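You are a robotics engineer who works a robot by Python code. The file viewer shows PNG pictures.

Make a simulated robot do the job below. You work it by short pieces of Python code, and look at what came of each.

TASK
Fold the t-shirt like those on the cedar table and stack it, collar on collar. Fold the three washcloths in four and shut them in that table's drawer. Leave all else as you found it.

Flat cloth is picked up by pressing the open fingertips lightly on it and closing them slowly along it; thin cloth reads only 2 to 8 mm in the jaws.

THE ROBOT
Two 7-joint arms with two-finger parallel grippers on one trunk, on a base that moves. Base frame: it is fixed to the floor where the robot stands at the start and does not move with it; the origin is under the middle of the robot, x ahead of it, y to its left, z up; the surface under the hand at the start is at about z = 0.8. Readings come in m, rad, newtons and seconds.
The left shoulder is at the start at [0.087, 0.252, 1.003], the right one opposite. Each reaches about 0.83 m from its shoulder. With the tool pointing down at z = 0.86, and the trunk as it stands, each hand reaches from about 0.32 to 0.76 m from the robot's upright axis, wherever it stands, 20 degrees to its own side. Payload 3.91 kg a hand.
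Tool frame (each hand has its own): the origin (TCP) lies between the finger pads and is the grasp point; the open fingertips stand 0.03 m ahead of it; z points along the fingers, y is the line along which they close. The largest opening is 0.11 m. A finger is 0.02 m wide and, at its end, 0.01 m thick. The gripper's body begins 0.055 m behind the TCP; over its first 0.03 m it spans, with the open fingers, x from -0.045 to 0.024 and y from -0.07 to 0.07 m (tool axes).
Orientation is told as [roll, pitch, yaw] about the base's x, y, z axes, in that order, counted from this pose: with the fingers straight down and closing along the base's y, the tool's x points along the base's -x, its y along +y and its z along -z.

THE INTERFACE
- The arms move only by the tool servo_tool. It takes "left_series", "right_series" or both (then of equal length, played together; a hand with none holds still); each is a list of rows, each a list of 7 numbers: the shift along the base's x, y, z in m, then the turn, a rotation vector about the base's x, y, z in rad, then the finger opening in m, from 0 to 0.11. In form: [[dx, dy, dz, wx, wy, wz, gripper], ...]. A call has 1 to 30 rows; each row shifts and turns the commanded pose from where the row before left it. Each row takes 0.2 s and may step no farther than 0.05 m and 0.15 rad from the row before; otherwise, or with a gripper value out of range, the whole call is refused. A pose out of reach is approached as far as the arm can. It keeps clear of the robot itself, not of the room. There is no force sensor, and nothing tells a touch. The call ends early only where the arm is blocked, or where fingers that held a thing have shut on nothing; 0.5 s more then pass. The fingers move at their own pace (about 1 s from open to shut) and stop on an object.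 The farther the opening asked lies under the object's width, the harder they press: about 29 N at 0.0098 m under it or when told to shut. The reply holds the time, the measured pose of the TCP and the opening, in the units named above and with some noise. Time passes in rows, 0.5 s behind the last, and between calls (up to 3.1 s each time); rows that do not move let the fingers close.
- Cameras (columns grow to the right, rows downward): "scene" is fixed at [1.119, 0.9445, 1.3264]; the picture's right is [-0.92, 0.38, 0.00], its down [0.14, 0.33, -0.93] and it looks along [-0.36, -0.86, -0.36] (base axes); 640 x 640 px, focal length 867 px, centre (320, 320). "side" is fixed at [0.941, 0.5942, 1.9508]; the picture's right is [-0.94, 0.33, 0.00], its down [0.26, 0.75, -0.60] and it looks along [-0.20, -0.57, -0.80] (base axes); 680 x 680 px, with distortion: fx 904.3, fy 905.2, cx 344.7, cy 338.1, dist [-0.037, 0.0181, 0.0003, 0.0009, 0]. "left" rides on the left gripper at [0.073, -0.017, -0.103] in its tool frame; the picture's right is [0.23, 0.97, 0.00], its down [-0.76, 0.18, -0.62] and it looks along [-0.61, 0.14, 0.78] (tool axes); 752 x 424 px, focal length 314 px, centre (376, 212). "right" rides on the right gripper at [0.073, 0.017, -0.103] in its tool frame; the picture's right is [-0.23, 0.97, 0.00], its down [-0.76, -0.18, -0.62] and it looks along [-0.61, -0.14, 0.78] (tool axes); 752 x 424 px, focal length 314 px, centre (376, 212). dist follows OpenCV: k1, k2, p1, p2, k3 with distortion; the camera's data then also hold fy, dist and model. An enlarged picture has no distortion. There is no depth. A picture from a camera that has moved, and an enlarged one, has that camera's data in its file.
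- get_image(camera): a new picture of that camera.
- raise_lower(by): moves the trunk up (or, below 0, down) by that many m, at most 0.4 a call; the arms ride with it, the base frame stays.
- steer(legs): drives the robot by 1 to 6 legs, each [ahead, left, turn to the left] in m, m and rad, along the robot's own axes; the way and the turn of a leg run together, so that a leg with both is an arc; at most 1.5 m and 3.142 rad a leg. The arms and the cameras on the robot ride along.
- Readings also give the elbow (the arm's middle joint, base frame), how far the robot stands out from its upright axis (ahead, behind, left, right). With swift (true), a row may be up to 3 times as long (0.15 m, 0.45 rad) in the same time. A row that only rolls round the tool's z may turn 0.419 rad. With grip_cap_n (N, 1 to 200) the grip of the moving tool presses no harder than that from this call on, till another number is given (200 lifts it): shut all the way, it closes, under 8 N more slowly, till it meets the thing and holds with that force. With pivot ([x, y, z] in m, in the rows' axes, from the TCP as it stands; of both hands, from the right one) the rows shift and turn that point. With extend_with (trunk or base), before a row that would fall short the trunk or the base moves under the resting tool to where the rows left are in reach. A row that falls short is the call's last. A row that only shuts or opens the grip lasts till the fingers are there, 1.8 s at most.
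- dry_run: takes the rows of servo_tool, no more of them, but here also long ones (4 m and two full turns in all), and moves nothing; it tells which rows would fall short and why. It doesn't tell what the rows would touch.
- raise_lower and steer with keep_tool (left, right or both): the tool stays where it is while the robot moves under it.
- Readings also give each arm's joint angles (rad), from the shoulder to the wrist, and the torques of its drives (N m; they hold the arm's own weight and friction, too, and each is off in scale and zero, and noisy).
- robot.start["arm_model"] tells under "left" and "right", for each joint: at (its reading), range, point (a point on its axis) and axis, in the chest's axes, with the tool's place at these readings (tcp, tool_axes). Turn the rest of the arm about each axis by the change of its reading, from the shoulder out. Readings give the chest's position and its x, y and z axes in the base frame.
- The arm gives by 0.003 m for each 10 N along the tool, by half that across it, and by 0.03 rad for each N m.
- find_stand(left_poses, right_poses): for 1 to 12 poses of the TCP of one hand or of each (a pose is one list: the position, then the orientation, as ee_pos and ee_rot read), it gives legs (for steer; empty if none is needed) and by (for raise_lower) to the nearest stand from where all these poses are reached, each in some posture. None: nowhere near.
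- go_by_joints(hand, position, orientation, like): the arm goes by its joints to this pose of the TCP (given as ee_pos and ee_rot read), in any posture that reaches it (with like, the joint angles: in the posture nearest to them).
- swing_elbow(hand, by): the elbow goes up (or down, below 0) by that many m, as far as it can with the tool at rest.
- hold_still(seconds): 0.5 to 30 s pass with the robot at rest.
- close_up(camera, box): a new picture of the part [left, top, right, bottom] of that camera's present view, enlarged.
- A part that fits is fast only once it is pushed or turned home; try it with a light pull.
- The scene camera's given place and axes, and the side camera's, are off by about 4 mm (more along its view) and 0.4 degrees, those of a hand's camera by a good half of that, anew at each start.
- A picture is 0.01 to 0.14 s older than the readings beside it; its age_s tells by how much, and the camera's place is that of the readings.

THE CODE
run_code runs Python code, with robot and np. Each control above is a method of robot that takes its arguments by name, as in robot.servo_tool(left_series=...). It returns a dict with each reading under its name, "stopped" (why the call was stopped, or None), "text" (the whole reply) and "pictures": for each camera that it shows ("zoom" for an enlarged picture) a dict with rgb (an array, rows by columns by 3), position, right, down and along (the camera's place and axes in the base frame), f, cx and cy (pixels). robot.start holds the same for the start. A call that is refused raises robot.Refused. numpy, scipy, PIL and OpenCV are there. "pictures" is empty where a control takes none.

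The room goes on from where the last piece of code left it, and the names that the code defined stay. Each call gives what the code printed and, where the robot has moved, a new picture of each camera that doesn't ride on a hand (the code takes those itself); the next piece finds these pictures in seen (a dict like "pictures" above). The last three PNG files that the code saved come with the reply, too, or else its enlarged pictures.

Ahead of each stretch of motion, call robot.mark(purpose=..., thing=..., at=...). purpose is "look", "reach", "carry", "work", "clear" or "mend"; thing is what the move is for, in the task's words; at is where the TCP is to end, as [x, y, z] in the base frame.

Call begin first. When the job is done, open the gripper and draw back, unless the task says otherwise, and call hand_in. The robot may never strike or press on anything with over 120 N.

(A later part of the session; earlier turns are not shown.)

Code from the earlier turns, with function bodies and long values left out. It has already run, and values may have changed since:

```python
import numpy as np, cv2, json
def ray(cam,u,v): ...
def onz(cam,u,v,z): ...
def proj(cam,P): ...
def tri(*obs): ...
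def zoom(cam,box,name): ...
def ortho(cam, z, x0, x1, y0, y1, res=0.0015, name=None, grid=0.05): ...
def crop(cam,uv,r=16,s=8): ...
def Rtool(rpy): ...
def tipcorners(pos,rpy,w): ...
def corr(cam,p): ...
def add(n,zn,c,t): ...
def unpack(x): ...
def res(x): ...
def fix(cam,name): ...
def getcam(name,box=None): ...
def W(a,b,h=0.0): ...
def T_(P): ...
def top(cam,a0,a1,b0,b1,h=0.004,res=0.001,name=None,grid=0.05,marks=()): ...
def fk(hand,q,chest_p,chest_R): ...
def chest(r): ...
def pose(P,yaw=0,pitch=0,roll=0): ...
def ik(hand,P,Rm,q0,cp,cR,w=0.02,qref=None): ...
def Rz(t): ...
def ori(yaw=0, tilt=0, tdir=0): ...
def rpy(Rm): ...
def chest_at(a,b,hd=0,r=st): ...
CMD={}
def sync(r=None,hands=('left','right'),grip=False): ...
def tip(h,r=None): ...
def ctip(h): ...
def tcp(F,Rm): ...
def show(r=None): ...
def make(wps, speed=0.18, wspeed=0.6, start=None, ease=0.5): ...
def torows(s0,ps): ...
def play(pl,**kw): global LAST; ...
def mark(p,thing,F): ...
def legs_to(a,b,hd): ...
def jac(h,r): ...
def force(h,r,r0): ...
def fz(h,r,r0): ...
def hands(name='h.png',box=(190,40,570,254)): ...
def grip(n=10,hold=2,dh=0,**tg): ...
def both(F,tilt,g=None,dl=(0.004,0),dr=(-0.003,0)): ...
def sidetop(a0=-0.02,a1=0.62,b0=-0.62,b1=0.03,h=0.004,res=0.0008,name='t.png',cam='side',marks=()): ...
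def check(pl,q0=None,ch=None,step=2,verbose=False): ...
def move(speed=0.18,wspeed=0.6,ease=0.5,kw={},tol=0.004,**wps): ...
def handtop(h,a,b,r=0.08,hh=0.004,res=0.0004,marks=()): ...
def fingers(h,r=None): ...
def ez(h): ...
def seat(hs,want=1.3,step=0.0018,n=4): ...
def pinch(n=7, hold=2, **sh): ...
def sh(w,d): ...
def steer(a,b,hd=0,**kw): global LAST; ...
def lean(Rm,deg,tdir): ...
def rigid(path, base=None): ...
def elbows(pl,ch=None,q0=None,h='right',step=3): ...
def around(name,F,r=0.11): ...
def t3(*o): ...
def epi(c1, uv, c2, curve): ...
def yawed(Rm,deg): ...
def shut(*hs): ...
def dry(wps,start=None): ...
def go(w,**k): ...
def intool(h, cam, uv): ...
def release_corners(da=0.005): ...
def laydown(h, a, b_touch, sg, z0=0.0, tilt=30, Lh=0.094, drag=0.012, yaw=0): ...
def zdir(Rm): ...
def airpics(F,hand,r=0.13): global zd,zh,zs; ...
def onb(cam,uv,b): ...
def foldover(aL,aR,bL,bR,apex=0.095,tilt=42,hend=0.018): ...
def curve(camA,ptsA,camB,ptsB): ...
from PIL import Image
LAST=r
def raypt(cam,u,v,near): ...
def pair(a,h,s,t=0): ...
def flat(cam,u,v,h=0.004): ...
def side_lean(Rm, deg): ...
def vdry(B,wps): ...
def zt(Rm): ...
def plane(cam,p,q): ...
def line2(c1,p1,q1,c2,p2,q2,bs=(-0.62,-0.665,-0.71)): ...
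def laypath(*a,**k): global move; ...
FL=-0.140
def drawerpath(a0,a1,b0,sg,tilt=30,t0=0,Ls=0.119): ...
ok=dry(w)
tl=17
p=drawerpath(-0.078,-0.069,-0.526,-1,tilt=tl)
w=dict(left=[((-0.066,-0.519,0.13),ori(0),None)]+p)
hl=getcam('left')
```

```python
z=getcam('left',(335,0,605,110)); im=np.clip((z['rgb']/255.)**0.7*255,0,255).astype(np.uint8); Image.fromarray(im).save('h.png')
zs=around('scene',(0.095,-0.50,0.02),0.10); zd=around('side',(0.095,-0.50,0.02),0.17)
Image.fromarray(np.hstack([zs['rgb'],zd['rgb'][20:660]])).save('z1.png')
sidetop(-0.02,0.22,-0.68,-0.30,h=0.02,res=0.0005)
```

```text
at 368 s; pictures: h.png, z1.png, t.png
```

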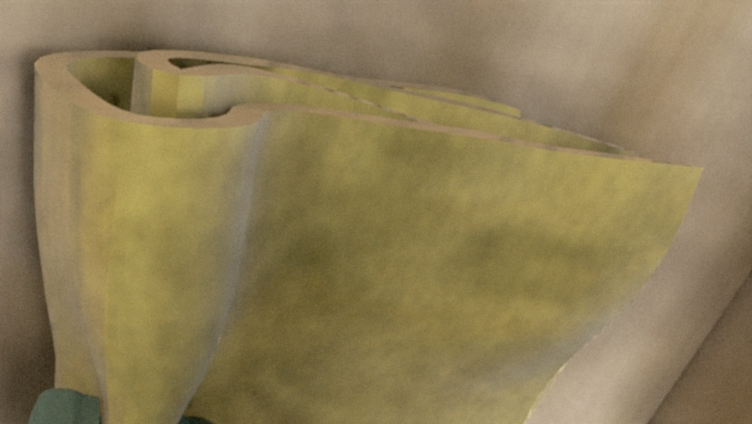

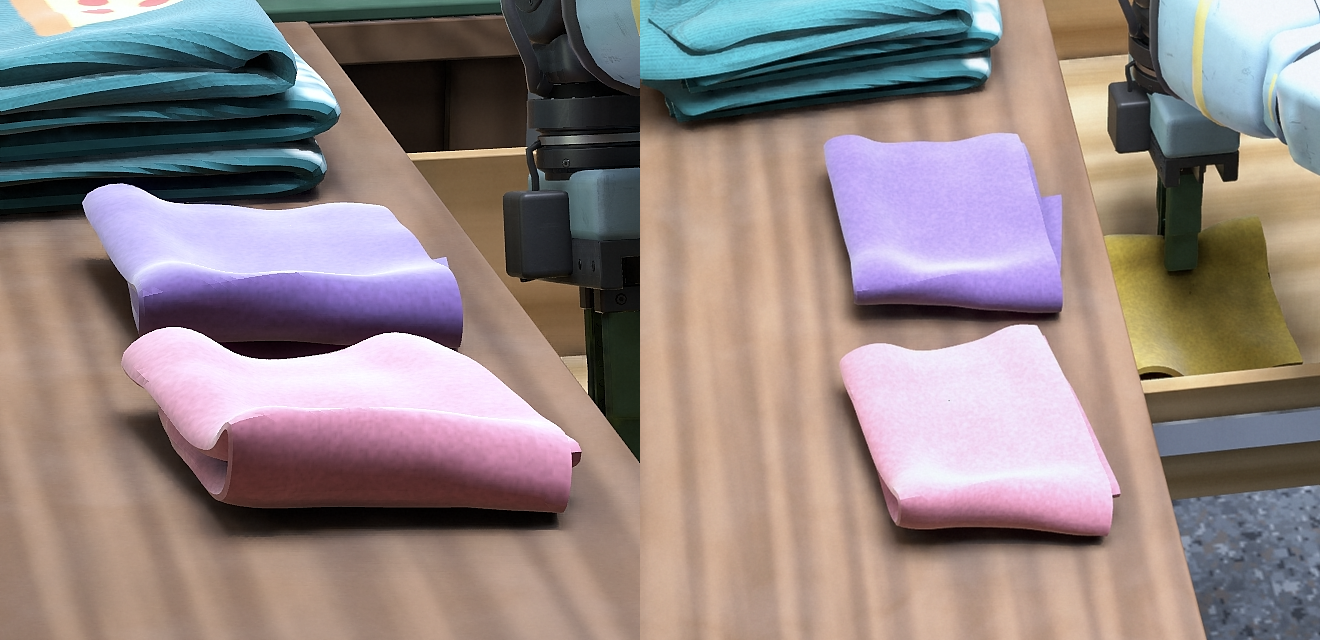

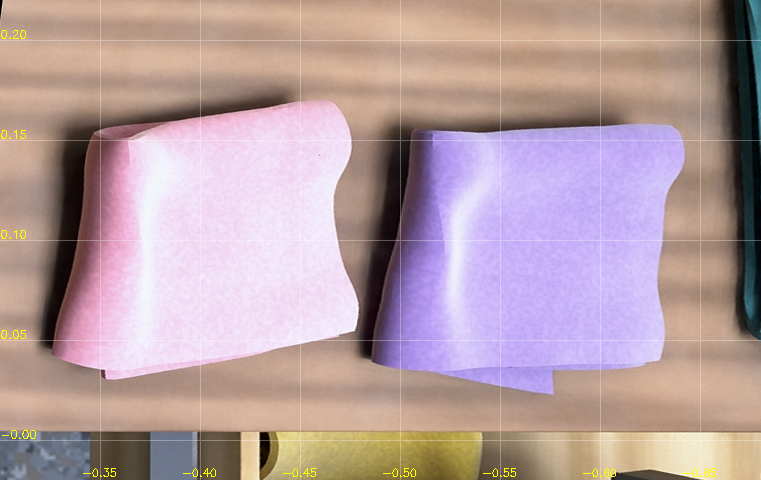

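```python
print('bottom',flat(z,520,115,FL+0.003),'top',flat(z,703,168,FL+0.014),flat(z,703,168,FL+0.02),'inner',flat(z,650,158,FL+0.008))
zd=around('side',(-0.07,-0.58,-0.12),0.09); Image.fromarray(zd['rgb']).save('z2.png')
print('fold', flat(z,37,62,FL+0.012),flat(z,37,62,FL+0.025))
```

```text
bottom [-0.1278 -0.5656 -0.137 ] top [-0.1277 -0.5308 -0.126 ] [-0.1283 -0.538  -0.12  ] inner [-0.1266 -0.5374 -0.132 ]
fold [-0.121  -0.6544 -0.128 ] [-0.1229 -0.6577 -0.115 ]
at 368 s; pictures: z2.png
```

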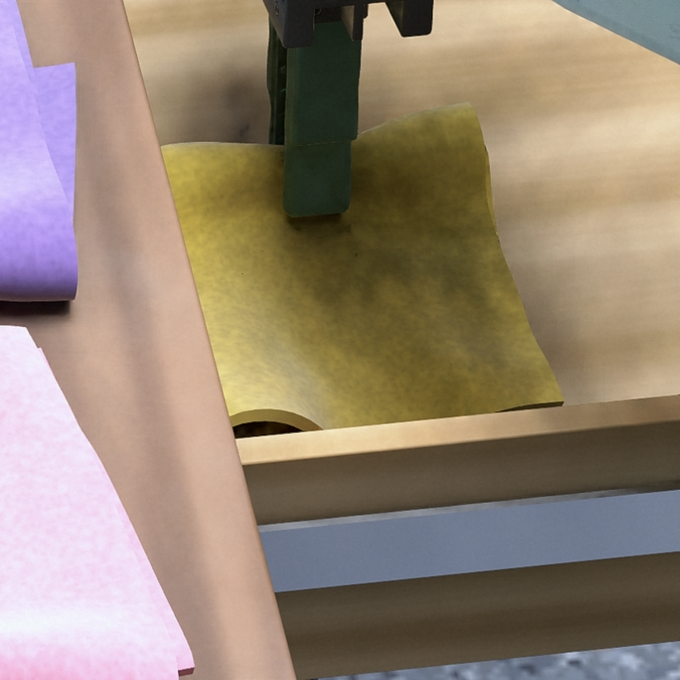

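```python
e=ctip('left')
w=dict(left=[((e[0],e[1]-0.010,FL+0.024),ori(0,14,90),0.036),((e[0],e[1]-0.043,FL+0.021),ori(0,5,90),0.046)])
ok=dry(dict(left=w['left']+[((e[0]-0.005,e[1]-0.04,FL+0.08),ori(0,0,90),0.046)]))
if ok:
    mark('work','smooth the yellow washcloth fold and let go',w['left'][-1][0])
    move(**w,speed=0.035)
    show()
    hl=getcam('left'); Image.fromarray(hl['rgb']).save('h.png')
    zd=around('side',(-0.07,-0.60,-0.12),0.10); Image.fromarray(zd['rgb']).save('z2.png')
```

```text
every row is in reach
t 370.3 stopped None base [-0.5195 -0.5476] -1.0 chest z 1.1096
  left tip [-0.0682 -0.6767 -0.1193] err [ 0.9  0.1 -0.3] w 0.0446 q [ 1.73 -0.23 -1.76  1.08  1.29 -1.4   1.4 ]
  right tip [-0.3202 -0.6572 -0.1009] err [ 5.9 -1.2  2.7] w 0.0118 q [ 0.97  0.87 -2.15  2.42 -1.   -1.31  0.3 ]
at 370 s; pictures: scene, side, h.png, z2.png
```

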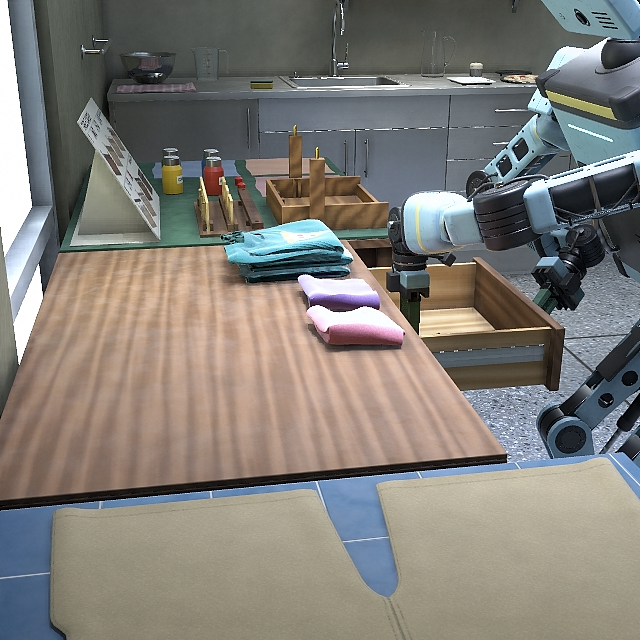

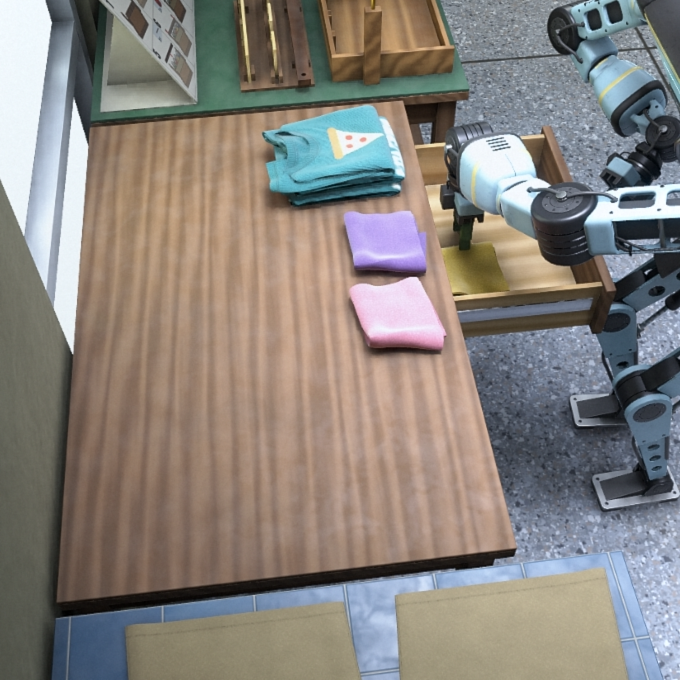

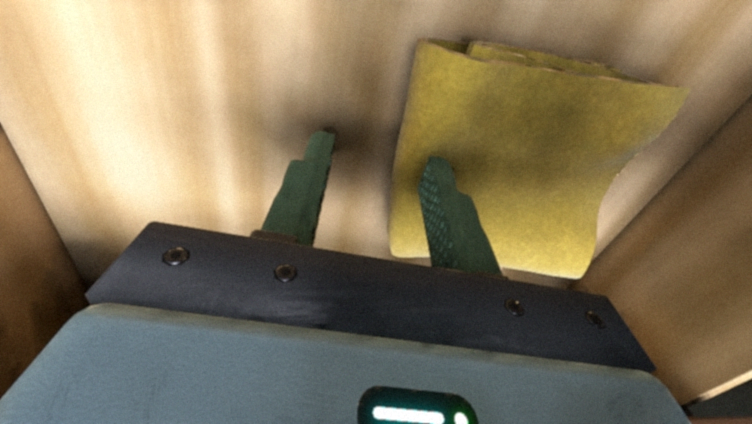

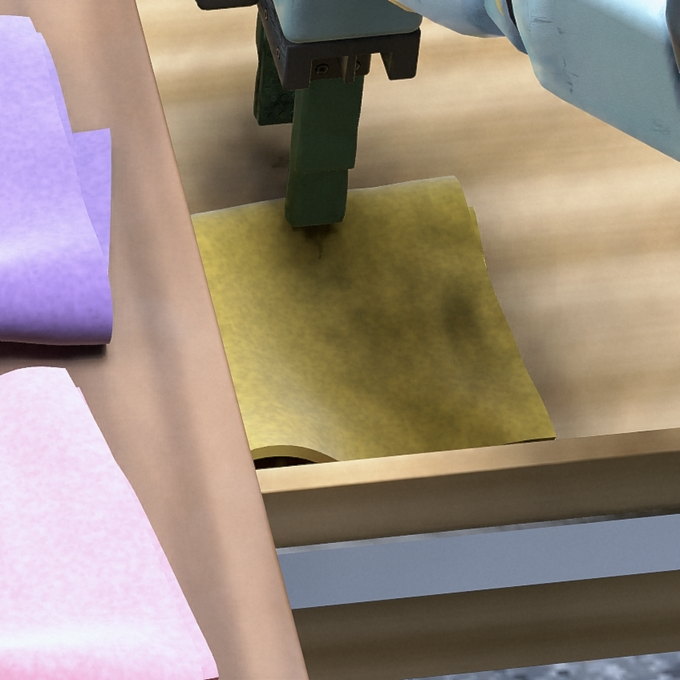

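```python
z=getcam('left',(400,10,700,150)); im=np.clip((z['rgb']/255.)**0.7*255,0,255).astype(np.uint8); Image.fromarray(im).save('h.png')
print('top',flat(hl,689,88,FL+0.015),flat(hl,585,278,FL+0.03),'fold',flat(hl,417,42,FL+0.015),flat(hl,390,255,FL+0.015))
print('bottom',flat(hl,613,68,FL+0.003))
t3((hl,689,88),(zd,555,437))
```

```text
top [-0.1298 -0.5408 -0.125 ] [-0.013  -0.5205 -0.11  ] fold [-0.1207 -0.6713 -0.125 ] [-0.0009 -0.6503 -0.125 ]
bottom [-0.1286 -0.5732 -0.137 ]
[-0.1336 -0.5442 -0.121 ] [0.0036, 0.0036]
at 370 s; pictures: h.png
```

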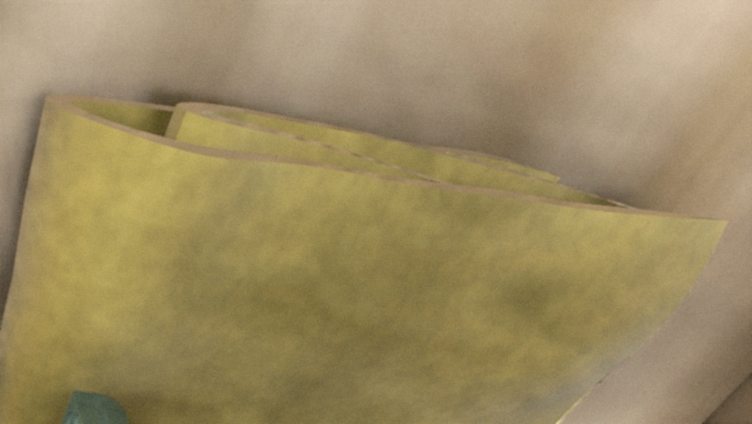

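```python
def scoop_pose(a,bi,g,hi=0.012,dh=0.011,yaw=0):
    # inner (right) finger's inner tip corner stays at (a,bi,hi); the outer finger's lowest corner is dh lower
    th=np.arcsin(dh/(g+0.01))
    return ((a,bi+g/2*np.cos(th),hi-g/2*np.sin(th)),ori(yaw,np.degrees(th),-90+yaw),g)
s0=scoop_pose(0.098,-0.383,0.062); print(s0[0])
e=ctip('left')
w=dict(left=[((-0.072,e[1]+0.004,-0.06),ori(0,2,90),0.046),((-0.068,-0.61,0.045),ori(0),0.05),((0.02,-0.46,0.09),ori(0,5,-90),0.058),((s0[0][0],s0[0][1],0.06),s0[1],0.062)])
ok=dry(w); print(elbows(make(w,speed=0.18),h='left'))
if ok:
    mark('clear','yellow washcloth',(-0.072,e[1],-0.06))
    mark('reach','pink washcloth',s0[0])
    move(**w,speed=0.18)
    show(); print(T_(LAST['left_elbow']))
    hl=getcam('left'); Image.fromarray(hl['rgb']).save('h.png')
    zd=around('side',(-0.07,-0.60,-0.12),0.12); Image.fromarray(zd['rgb']).save('z2.png')
```

```text
(0.098, np.float64(-0.3523639223864541), np.float64(0.007263888888888889))
every row is in reach
[[-0.1444 -0.4066  0.1896]
 [-0.12   -0.3653  0.2349]
 [-0.108  -0.2917  0.2772]
 [-0.1197 -0.2097  0.2936]
 [-0.1405 -0.1549  0.2937]
 [-0.1509 -0.1362  0.2816]
 [-0.151  -0.136   0.2817]]
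t 374.1 stopped None base [-0.5195 -0.5476] -1.0 chest z 1.1093
  left tip [ 0.0992 -0.3517  0.0594] err [ 1.4  0.3 -0.5] w 0.0616 q [ 1.96  0.62 -1.42  1.32  1.56 -1.52  0.72]
  right tip [-0.3205 -0.6571 -0.1008] err [ 5.6 -1.2  2.7] w 0.0118 q [ 0.97  0.87 -2.16  2.42 -1.   -1.31  0.31]
[-0.1509 -0.1389  0.2671]
at 374 s; pictures: scene, side, h.png, z2.png
```

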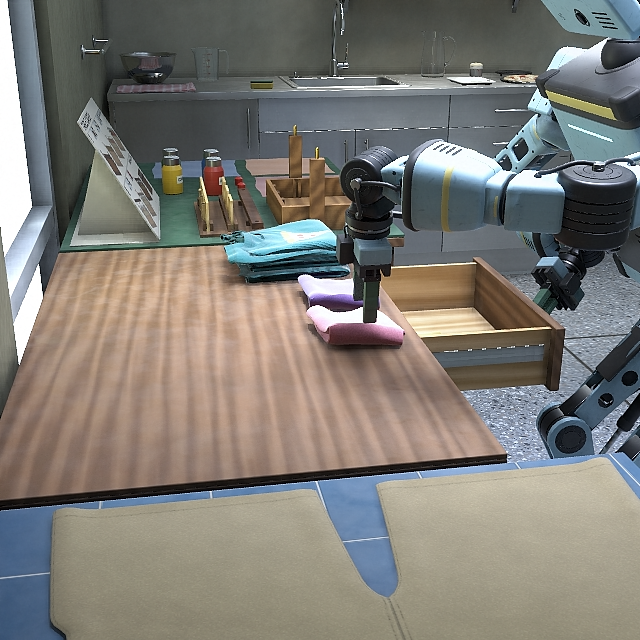

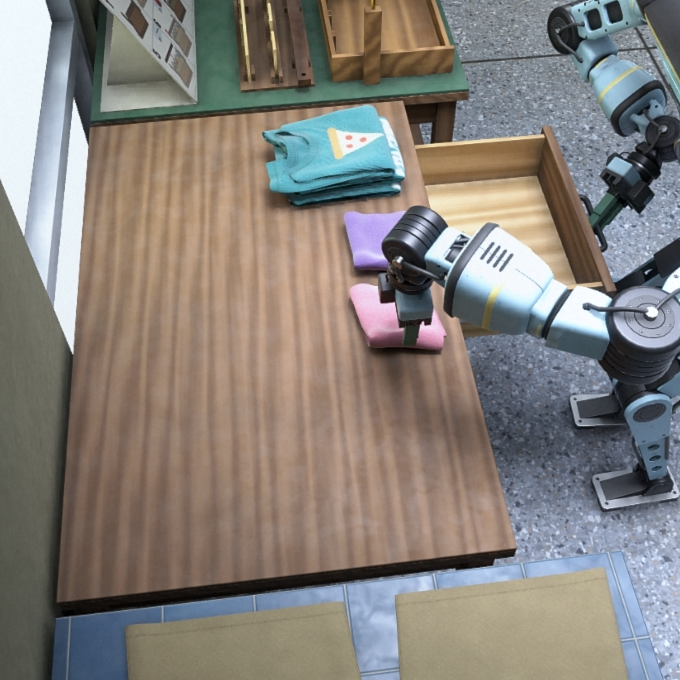

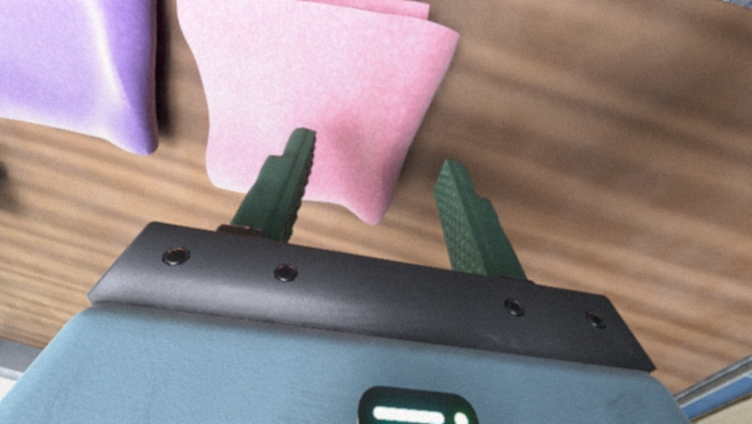

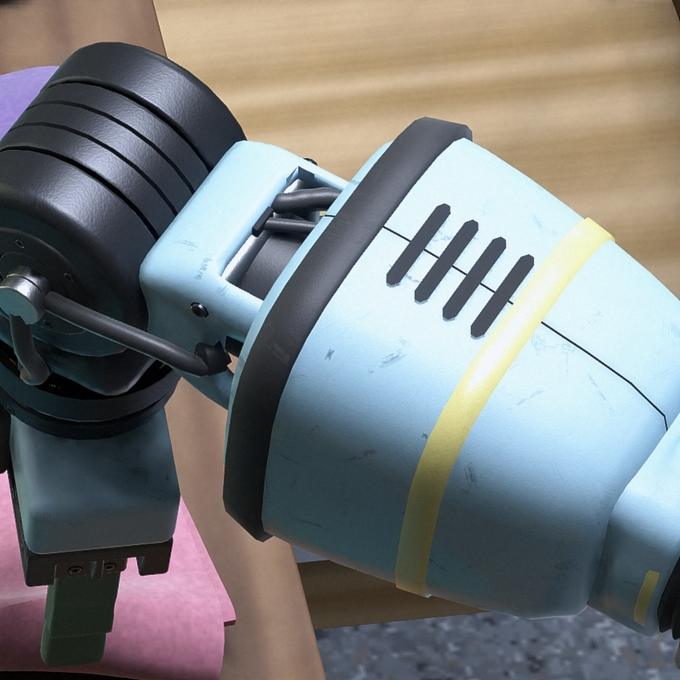

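```python
for u,v,h in [(459,35,0.012),(430,100,0.014),(405,160,0.016),(383,218,0.02),(429,5,0.01),(208,180,0.035),(178,10,0.025)]:
    print((u,v),flat(hl,u,v,h))
print(flat(hl,157,20,0.012),flat(hl,156,80,0.014),flat(hl,157,145,0.018))
```

```text
(459, 35) [ 0.0444 -0.3283  0.012 ]
(430, 100) [ 0.0774 -0.3318  0.014 ]
(405, 160) [ 0.1155 -0.3349  0.016 ]
(383, 218) [ 0.1609 -0.3373  0.02  ]
(429, 5) [ 0.0361 -0.3465  0.01  ]
(208, 180) [ 0.1575 -0.4532  0.035 ]
(178, 10) [ 0.0661 -0.465   0.025 ]
[ 0.077  -0.4871  0.012 ] [ 0.1102 -0.493   0.014 ] [ 0.1539 -0.4983  0.018 ]
at 374 s; pictures: none, as the robot has not moved
```

```python
def scoop(a,bi,yaw=0,hi=0.012):
    s=scoop_pose(a,bi,0.062,hi=hi,yaw=yaw)
    move(left=[s],speed=0.06,tol=0.01); show()
    print('press',ez('left'))
def scoop_close(a,bi,yaw=0,hi=0.012):
    ps=[]
    for g in np.linspace(0.062,0.014,11)[1:]:
        F,Rm,_=scoop_pose(a,bi,g,hi=hi,yaw=yaw); ps.append((tcp(F,Rm),Rm,float(g)))
    ps+= [(ps[-1][0],ps[-1][1],0.006),(ps[-1][0],ps[-1][1],0.0),(ps[-1][0],ps[-1][1],0.0)]
    play({'left':ps}); show()
print(tcp(tuple(ctip('left')),CMD['left'][1]),CMD['left'][0])
scoop(0.101,-0.381)
hl=getcam('left'); Image.fromarray(hl['rgb']).save('h.png')
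zs=around('scene',(0.098,-0.35,0.02),0.08); Image.fromarray(zs['rgb']).save('z2.png')
```

```text
[ 0.5751 -0.1716  0.8886] [ 0.5751 -0.1716  0.8886]
t 376.1 stopped None base [-0.5195 -0.5476] -1.0 chest z 1.1094
  left tip [ 0.1018 -0.3508  0.008 ] err [ 0.8 -0.5  0.7] w 0.0616 q [ 1.89  0.6  -1.46  1.28  1.53 -1.42  0.68]
  right tip [-0.3206 -0.657  -0.1008] err [ 5.5 -1.1  2.7] w 0.0118 q [ 0.98  0.87 -2.16  2.42 -1.   -1.31  0.31]
press 0.6882940657441106
at 376 s; pictures: scene, side, h.png, z2.png
```

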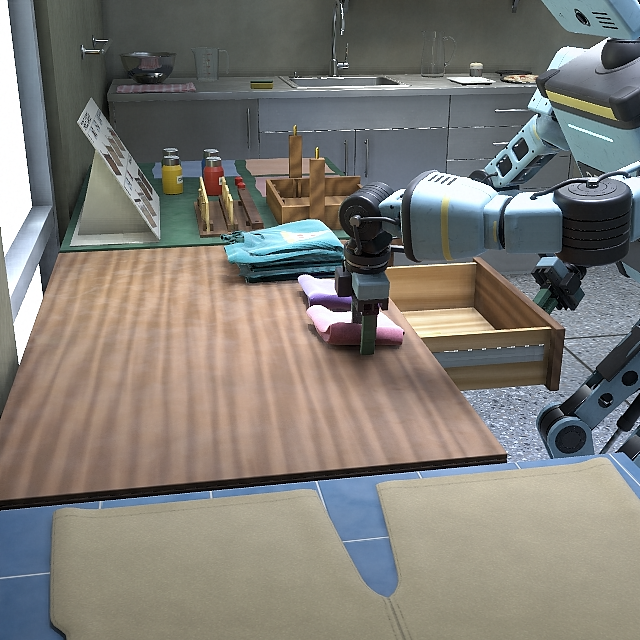

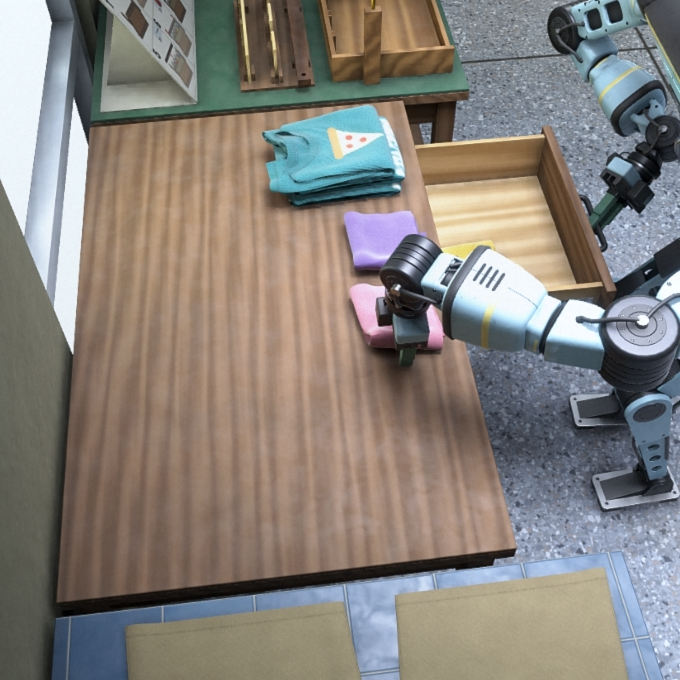

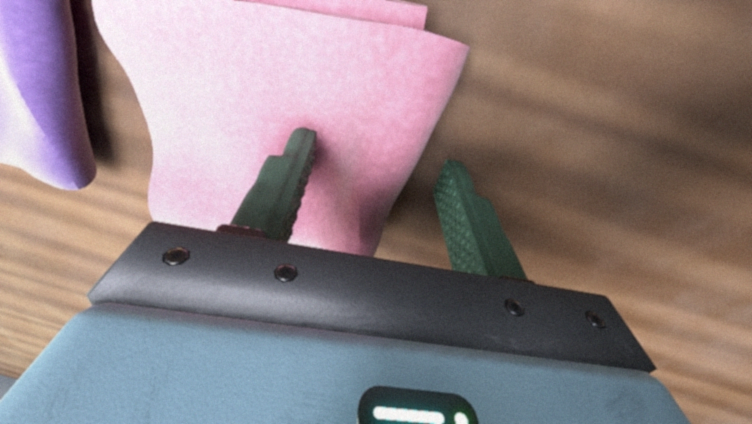

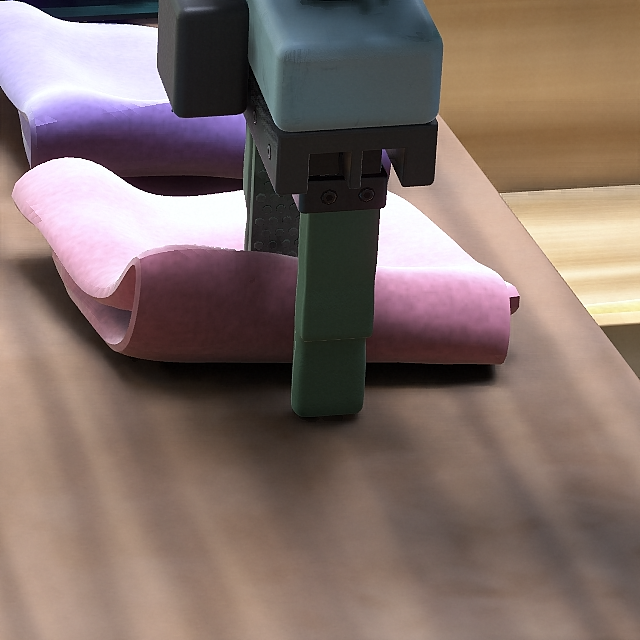

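```python
scoop_pose.__defaults__=(0.012,0.010,0)
scoop_close(0.101,-0.381,hi=0.011)
hl=getcam('left'); Image.fromarray(hl['rgb']).save('h.png')
zs=around('scene',(0.098,-0.37,0.02),0.09); Image.fromarray(zs['rgb']).save('z2.png')
```

```text
t 379.5 stopped None base [-0.5195 -0.5476] -1.0 chest z 1.1094
  left tip [ 0.1019 -0.3736  0.0107] err [1.  0.9 2.5] w 0.0118 q [ 1.78  0.65 -1.32  1.28  1.68 -1.31  0.57]
  right tip [-0.3206 -0.657  -0.1007] err [ 5.5 -1.1  2.8] w 0.0118 q [ 0.98  0.87 -2.16  2.42 -1.   -1.31  0.31]
at 379 s; pictures: scene, side, h.png, z2.png
```

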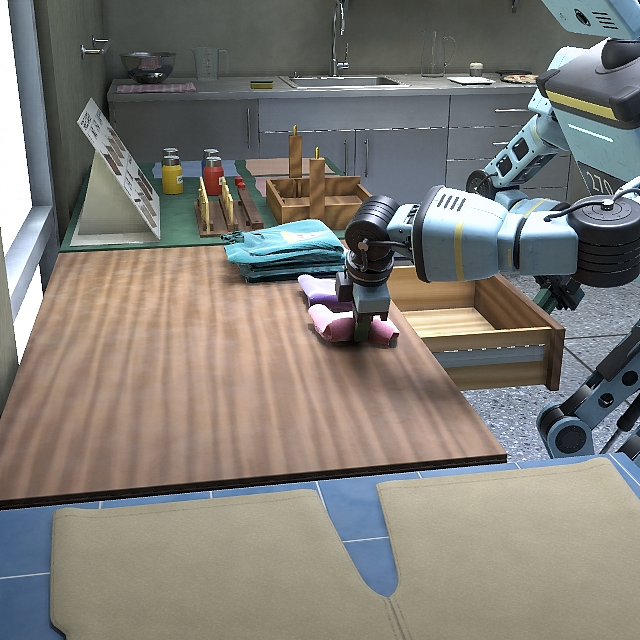

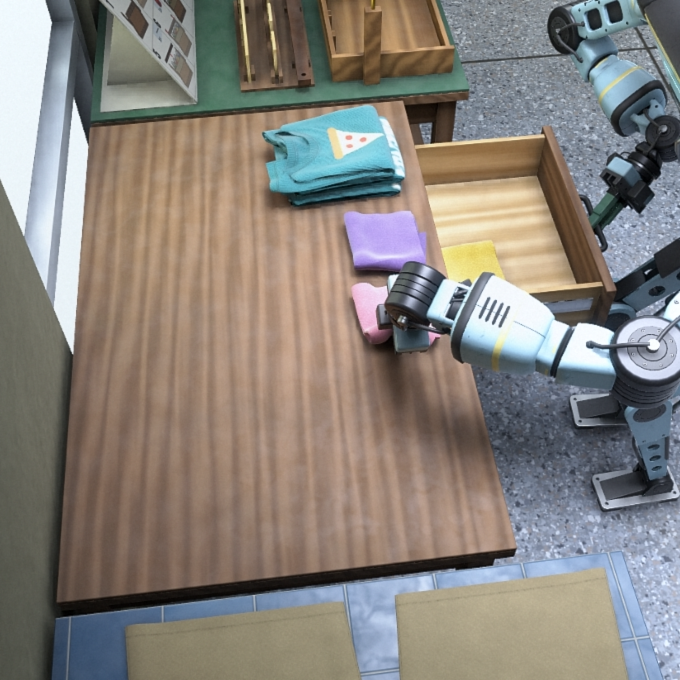

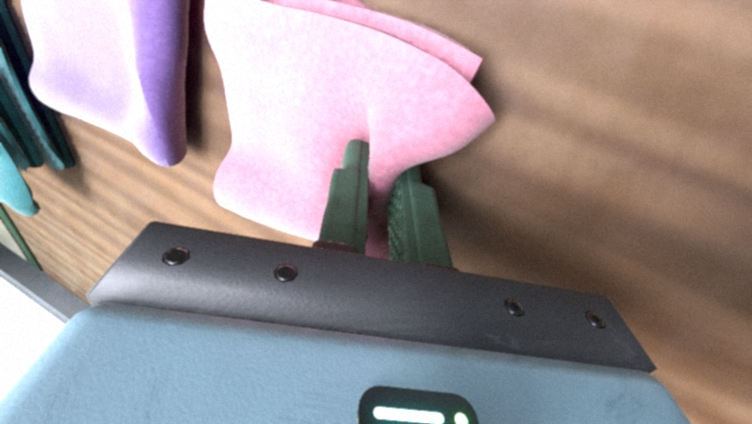

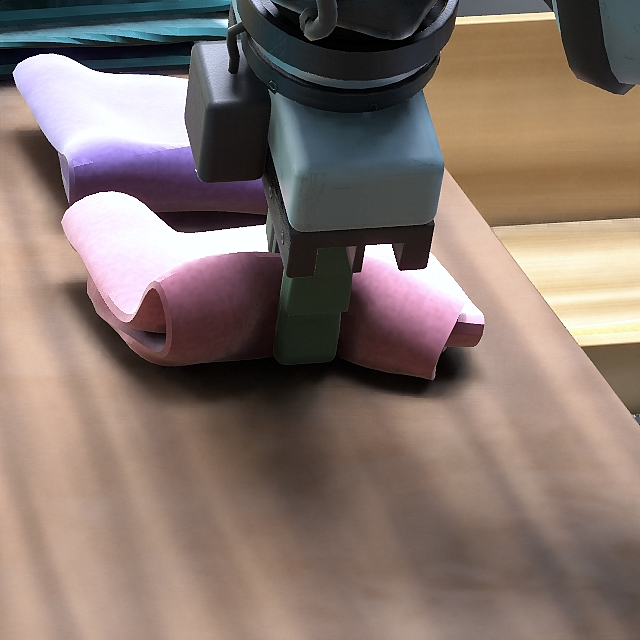

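```python
w=dict(left=[((0.099,-0.385,0.06),ori(0,18,-90),0.0),((0.085,-0.41,0.155),ori(0,10,-90),0.0)])
ok=dry(w)
mark('carry','pink washcloth into the drawer',(-0.2,-0.60,FL+0.024))
move(**w,speed=0.11); show(); print(T_(LAST['left_elbow']))
airpics((0.085,-0.41,0.11),'left',0.10)
zr=getcam('right'); Image.fromarray(zr['rgb']).save('z2.png')
```

```text
every row is in reach
t 381.7 stopped None base [-0.5194 -0.5476] -1.0 chest z 1.1116
  left tip [ 0.086  -0.4096  0.1544] err [ 1.1  0.3 -0.6] w 0.0108 q [ 2.1   0.53 -1.38  1.36  1.66 -1.63  0.86]
  right tip [-0.3208 -0.657  -0.1007] err [ 5.4 -1.1  2.8] w 0.0118 q [ 0.97  0.87 -2.16  2.41 -1.   -1.3   0.31]
[-0.1371 -0.1643  0.3119]
at 382 s; pictures: scene, side, z1.png, h.png, z2.png
```

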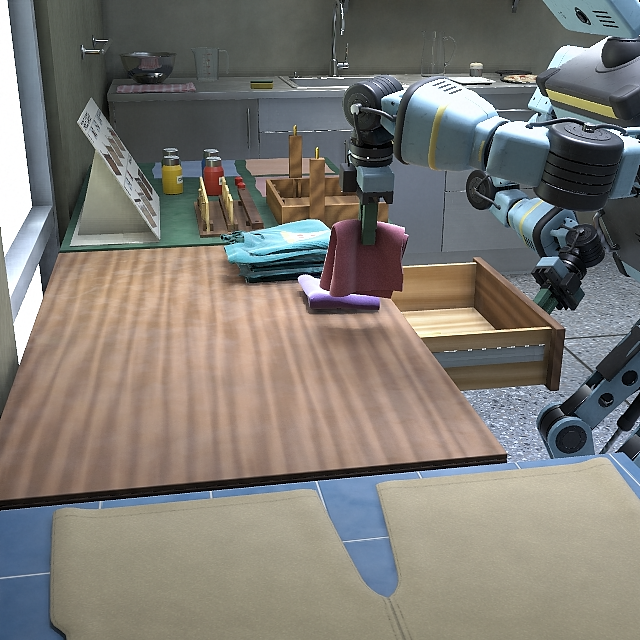

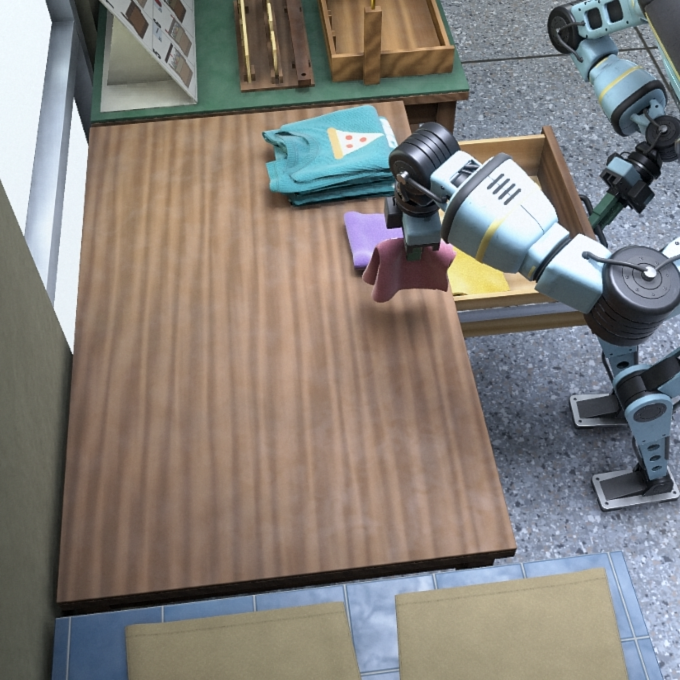

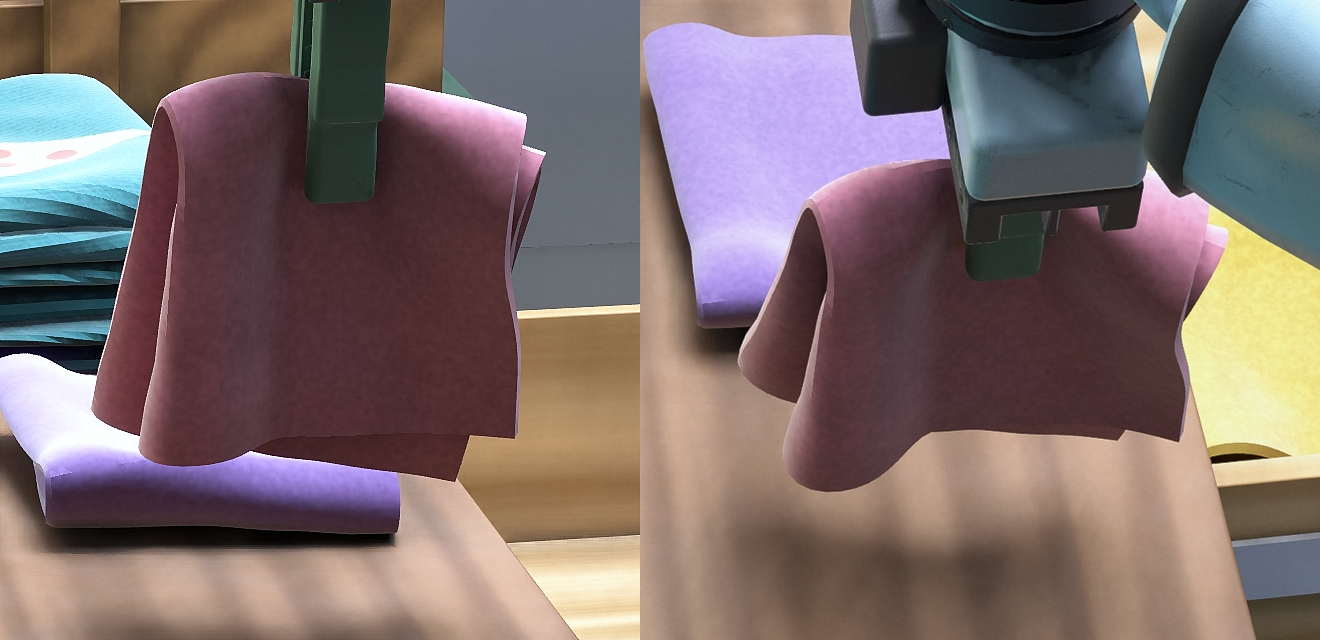

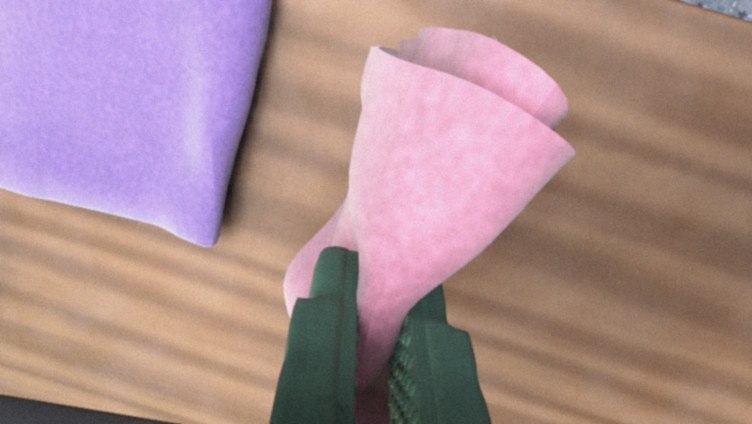

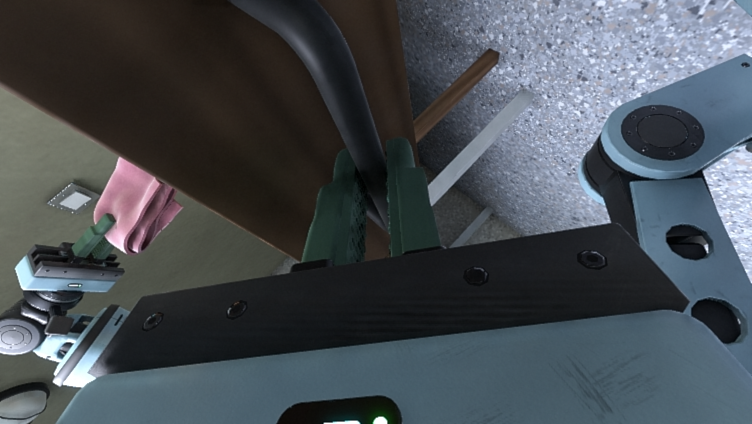

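```python
print(tip('left'))
for a_,b_ in [((515,438),(539,441)),((456,481),(478,441)),((140,457),(146,472)),((92,410),(99,362)),((546,152),(588,230)),((165,103),(169,203))]:
    t3((zs,*a_),(zd,*b_))
zr=getcam('right',(70,140,210,270)); Image.fromarray(zr['rgb']).save('z2.png')
```

```text
[ 0.086  -0.4096  0.1544]
[ 0.0255 -0.397   0.0725] [0.0001, 0.0001]
[ 0.0389 -0.4158  0.0523] [0.0001, 0.0001]
[ 0.1441 -0.4006  0.072 ] [0.0005, 0.0005]
[ 0.1518 -0.4442  0.0731] [0.0001, 0.0001]
[ 0.0195 -0.3965  0.1651] [0.0001, 0.0001]
[ 0.1378 -0.4048  0.1835] [0.0009, 0.0009]
at 383 s; pictures: z2.png
```

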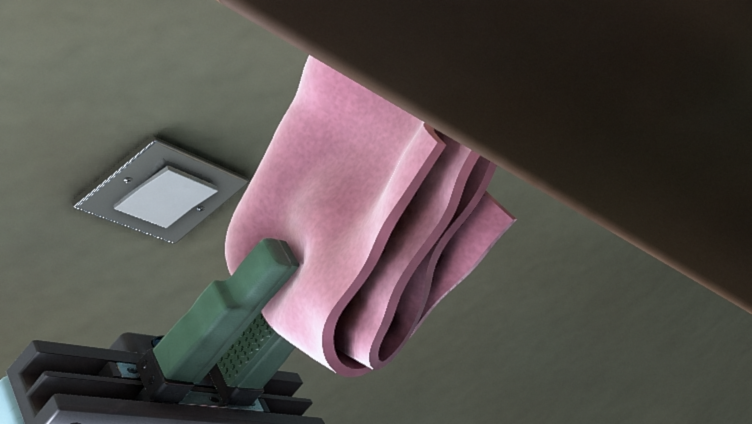

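```python
def layp(a0,a1,b0,t0=10,t1=32,Ls=0.102):
    k=Ls/0.102
    return [((a0,b0,FL+Ls+0.012),ori(0,t0,-90),None),
            ((a0,b0+0.012,FL+Ls-0.010),ori(0,t0+(t1-t0)*0.1,-90),None),
            ((a0+(a1-a0)*0.3,b0+0.038*k,FL+0.073*k),ori(0,t0+(t1-t0)*0.35,-90),None),
            ((a0+(a1-a0)*0.7,b0+0.068*k,FL+0.048*k),ori(0,t0+(t1-t0)*0.7,-90),None),
            ((a1,b0+0.095*k,FL+0.022),ori(0,t1,-90),None)]
p=layp(-0.197,-0.197,-0.70)
w=dict(left=[((-0.06,-0.53,0.15),ori(0,10,-90),None),((-0.17,-0.66,0.06),ori(0,10,-90),None)]+p)
e=np.array(p[-1][0]); zz=zt(p[-1][1])
rel=[(tuple(e+[0,0.004,0.006]),None,0.034),(tuple(e+[0,0.004,0.006]-0.06*zz),None,0.036)]
ok=dry(dict(left=w['left']+rel)); print(elbows(make(w,speed=0.13),h='left'))
```

```text
every row is in reach
[[-0.1371 -0.1634  0.3148]
 [-0.1386 -0.1602  0.3167]
 [-0.1321 -0.1757  0.3209]
 [-0.1209 -0.2092  0.3247]
 [-0.1101 -0.2597  0.3141]
 [-0.1078 -0.3123  0.2914]
 [-0.1152 -0.3566  0.2575]
 [-0.1202 -0.3289  0.2154]
 [-0.1466 -0.2198  0.168 ]
 [-0.1603 -0.1947  0.1566]]
at 383 s; pictures: scene, side
```

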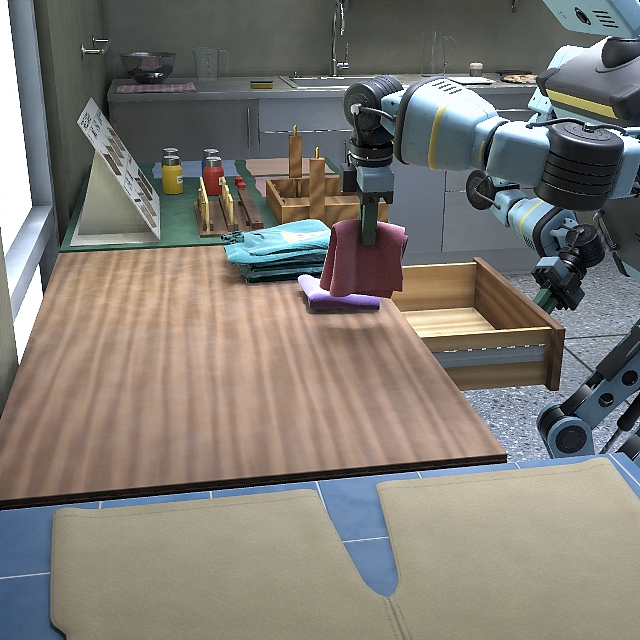

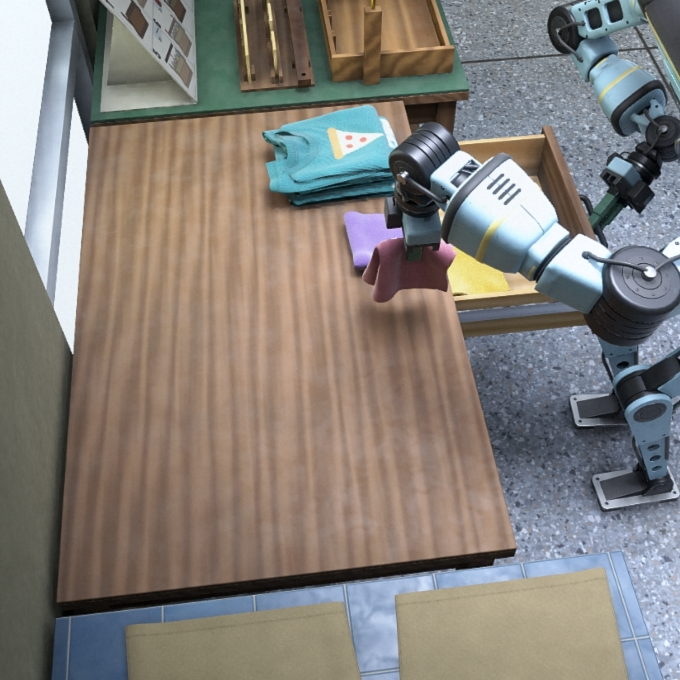

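```python
p=layp(-0.197,-0.197,-0.725,t0=14,t1=32)
w=dict(left=[((-0.06,-0.54,0.15),ori(0,11,-90),None),((-0.17,-0.68,0.06),ori(0,14,-90),None)]+p)
e=np.array(p[-1][0]); zz=zt(p[-1][1])
rel=[(tuple(e+[0,0.004,0.006]),None,0.034),(tuple(e+[0,0.004,0.006]-0.06*zz),None,0.036)]
ok=dry(dict(left=w['left']+rel))
if ok:
    mark('carry','pink washcloth into the drawer',tuple(e))
    move(**w,speed=[0.17,0.17,0.12,0.09,0.09,0.09,0.09]) if False else move(**w,speed=0.125)
    show(); print(T_(LAST['left_elbow']))
    hl=getcam('left'); Image.fromarray(hl['rgb']).save('h.png')
    zd=around('side',(-0.17,-0.63,-0.11),0.16); Image.fromarray(zd['rgb']).save('z2.png')
```

```text
every row is in reach
t 389.2 stopped None base [-0.5195 -0.5477] -1.0 chest z 1.1108
  left tip [-0.1967 -0.6291 -0.1189] err [ 0.6  0.8 -0.9] w 0.0108 q [ 1.61  0.36 -1.86  1.99  0.81 -0.83  1.84]
  right tip [-0.3211 -0.657  -0.1008] err [ 5.1 -1.   2.8] w 0.0118 q [ 0.97  0.87 -2.16  2.42 -1.   -1.3   0.31]
[-0.1597 -0.2155  0.1451]
at 389 s; pictures: scene, side, h.png, z2.png
```

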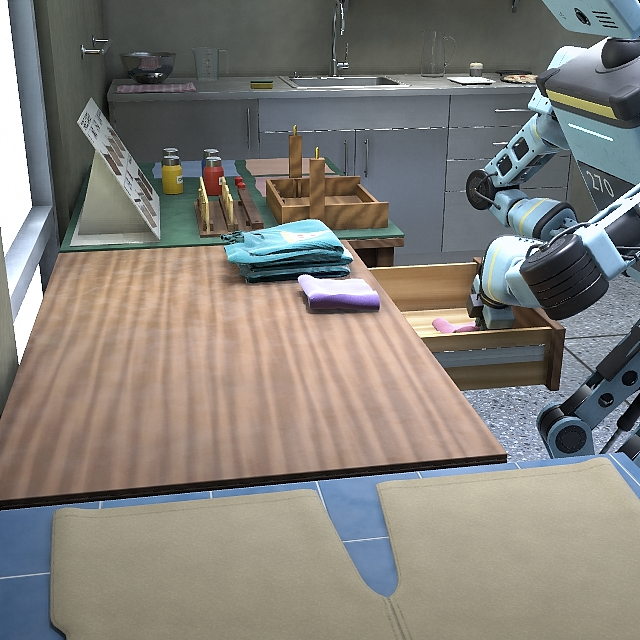

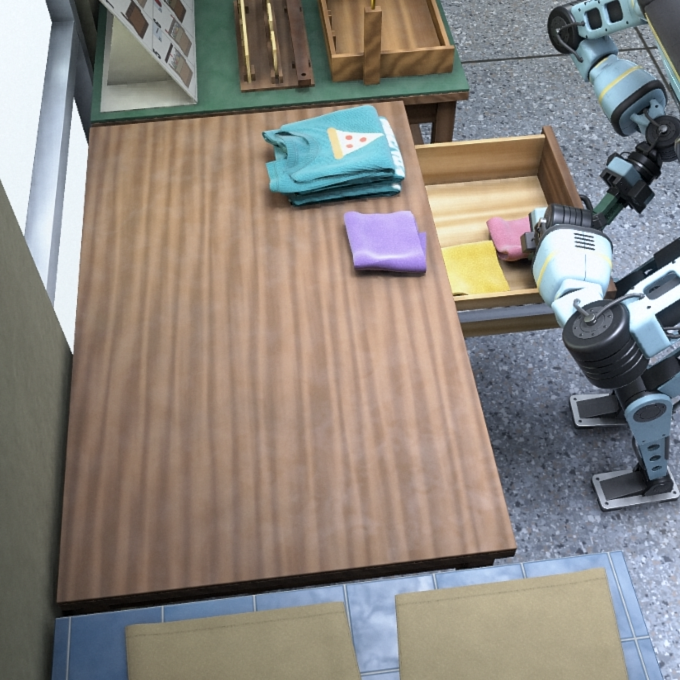

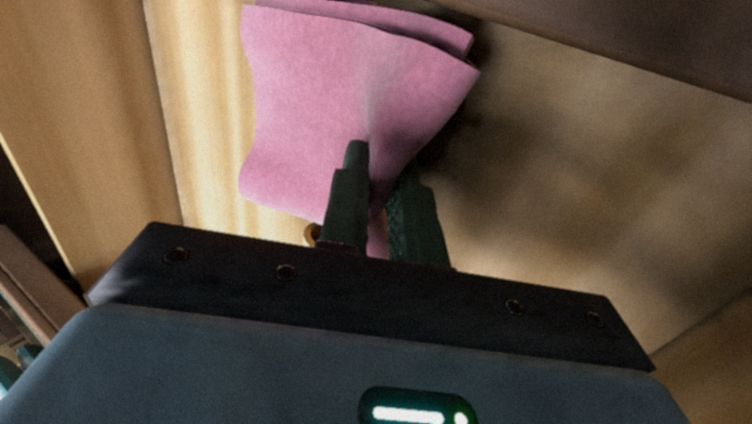

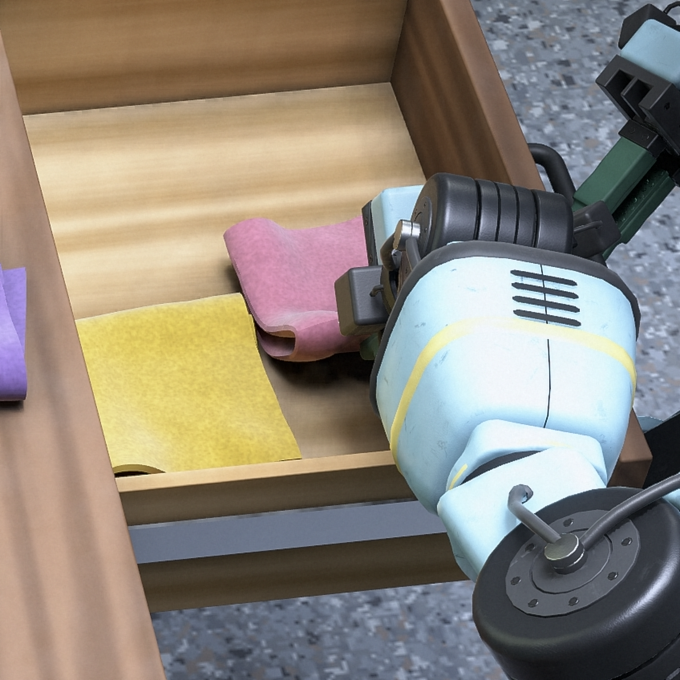

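```python
e=ctip('left'); zz=zt(CMD['left'][1])
e1=e+[0,0.008,0.008]
s0=scoop_pose(0.10,-0.539,0.062)
w1=dict(left=[(tuple(e1),None,0.042)])
w2=dict(left=[(tuple(e1-0.05*zz),None,0.044),((-0.165,-0.575,0.02),ori(0,22,-90),0.05),((-0.04,-0.53,0.085),ori(0,12,-90),0.058),((s0[0][0],s0[0][1],0.06),s0[1],0.062)])
ok=dry(dict(left=w1['left']+w2['left']+[s0,scoop_pose(0.10,-0.539,0.014)]))
if ok:
    mark('clear','pink washcloth',tuple(e1-0.05*zz))
    move(**w1,speed=0.018)
    mark('reach','purple washcloth',s0[0])
    move(**w2,speed=0.14)
    show(); print(T_(LAST['left_elbow']))
    hl=getcam('left'); Image.fromarray(hl['rgb']).save('h.png')
    zd=around('side',(-0.15,-0.65,-0.11),0.17); Image.fromarray(zd['rgb']).save('z2.png')
```

```text
every row is in reach
t 394.8 stopped None base [-0.5195 -0.5476] -1.0 chest z 1.1111
  left tip [ 0.1009 -0.5073  0.0594] err [ 1.4  0.8 -0.6] w 0.0621 q [ 2.09  0.25 -1.65  1.14  1.7  -1.39  0.89]
  right tip [-0.3212 -0.6571 -0.1011] err [ 4.9 -1.1  2.5] w 0.0118 q [ 0.97  0.87 -2.16  2.42 -1.   -1.31  0.31]
[-0.1113 -0.2542  0.299 ]
at 395 s; pictures: scene, side, h.png, z2.png
```

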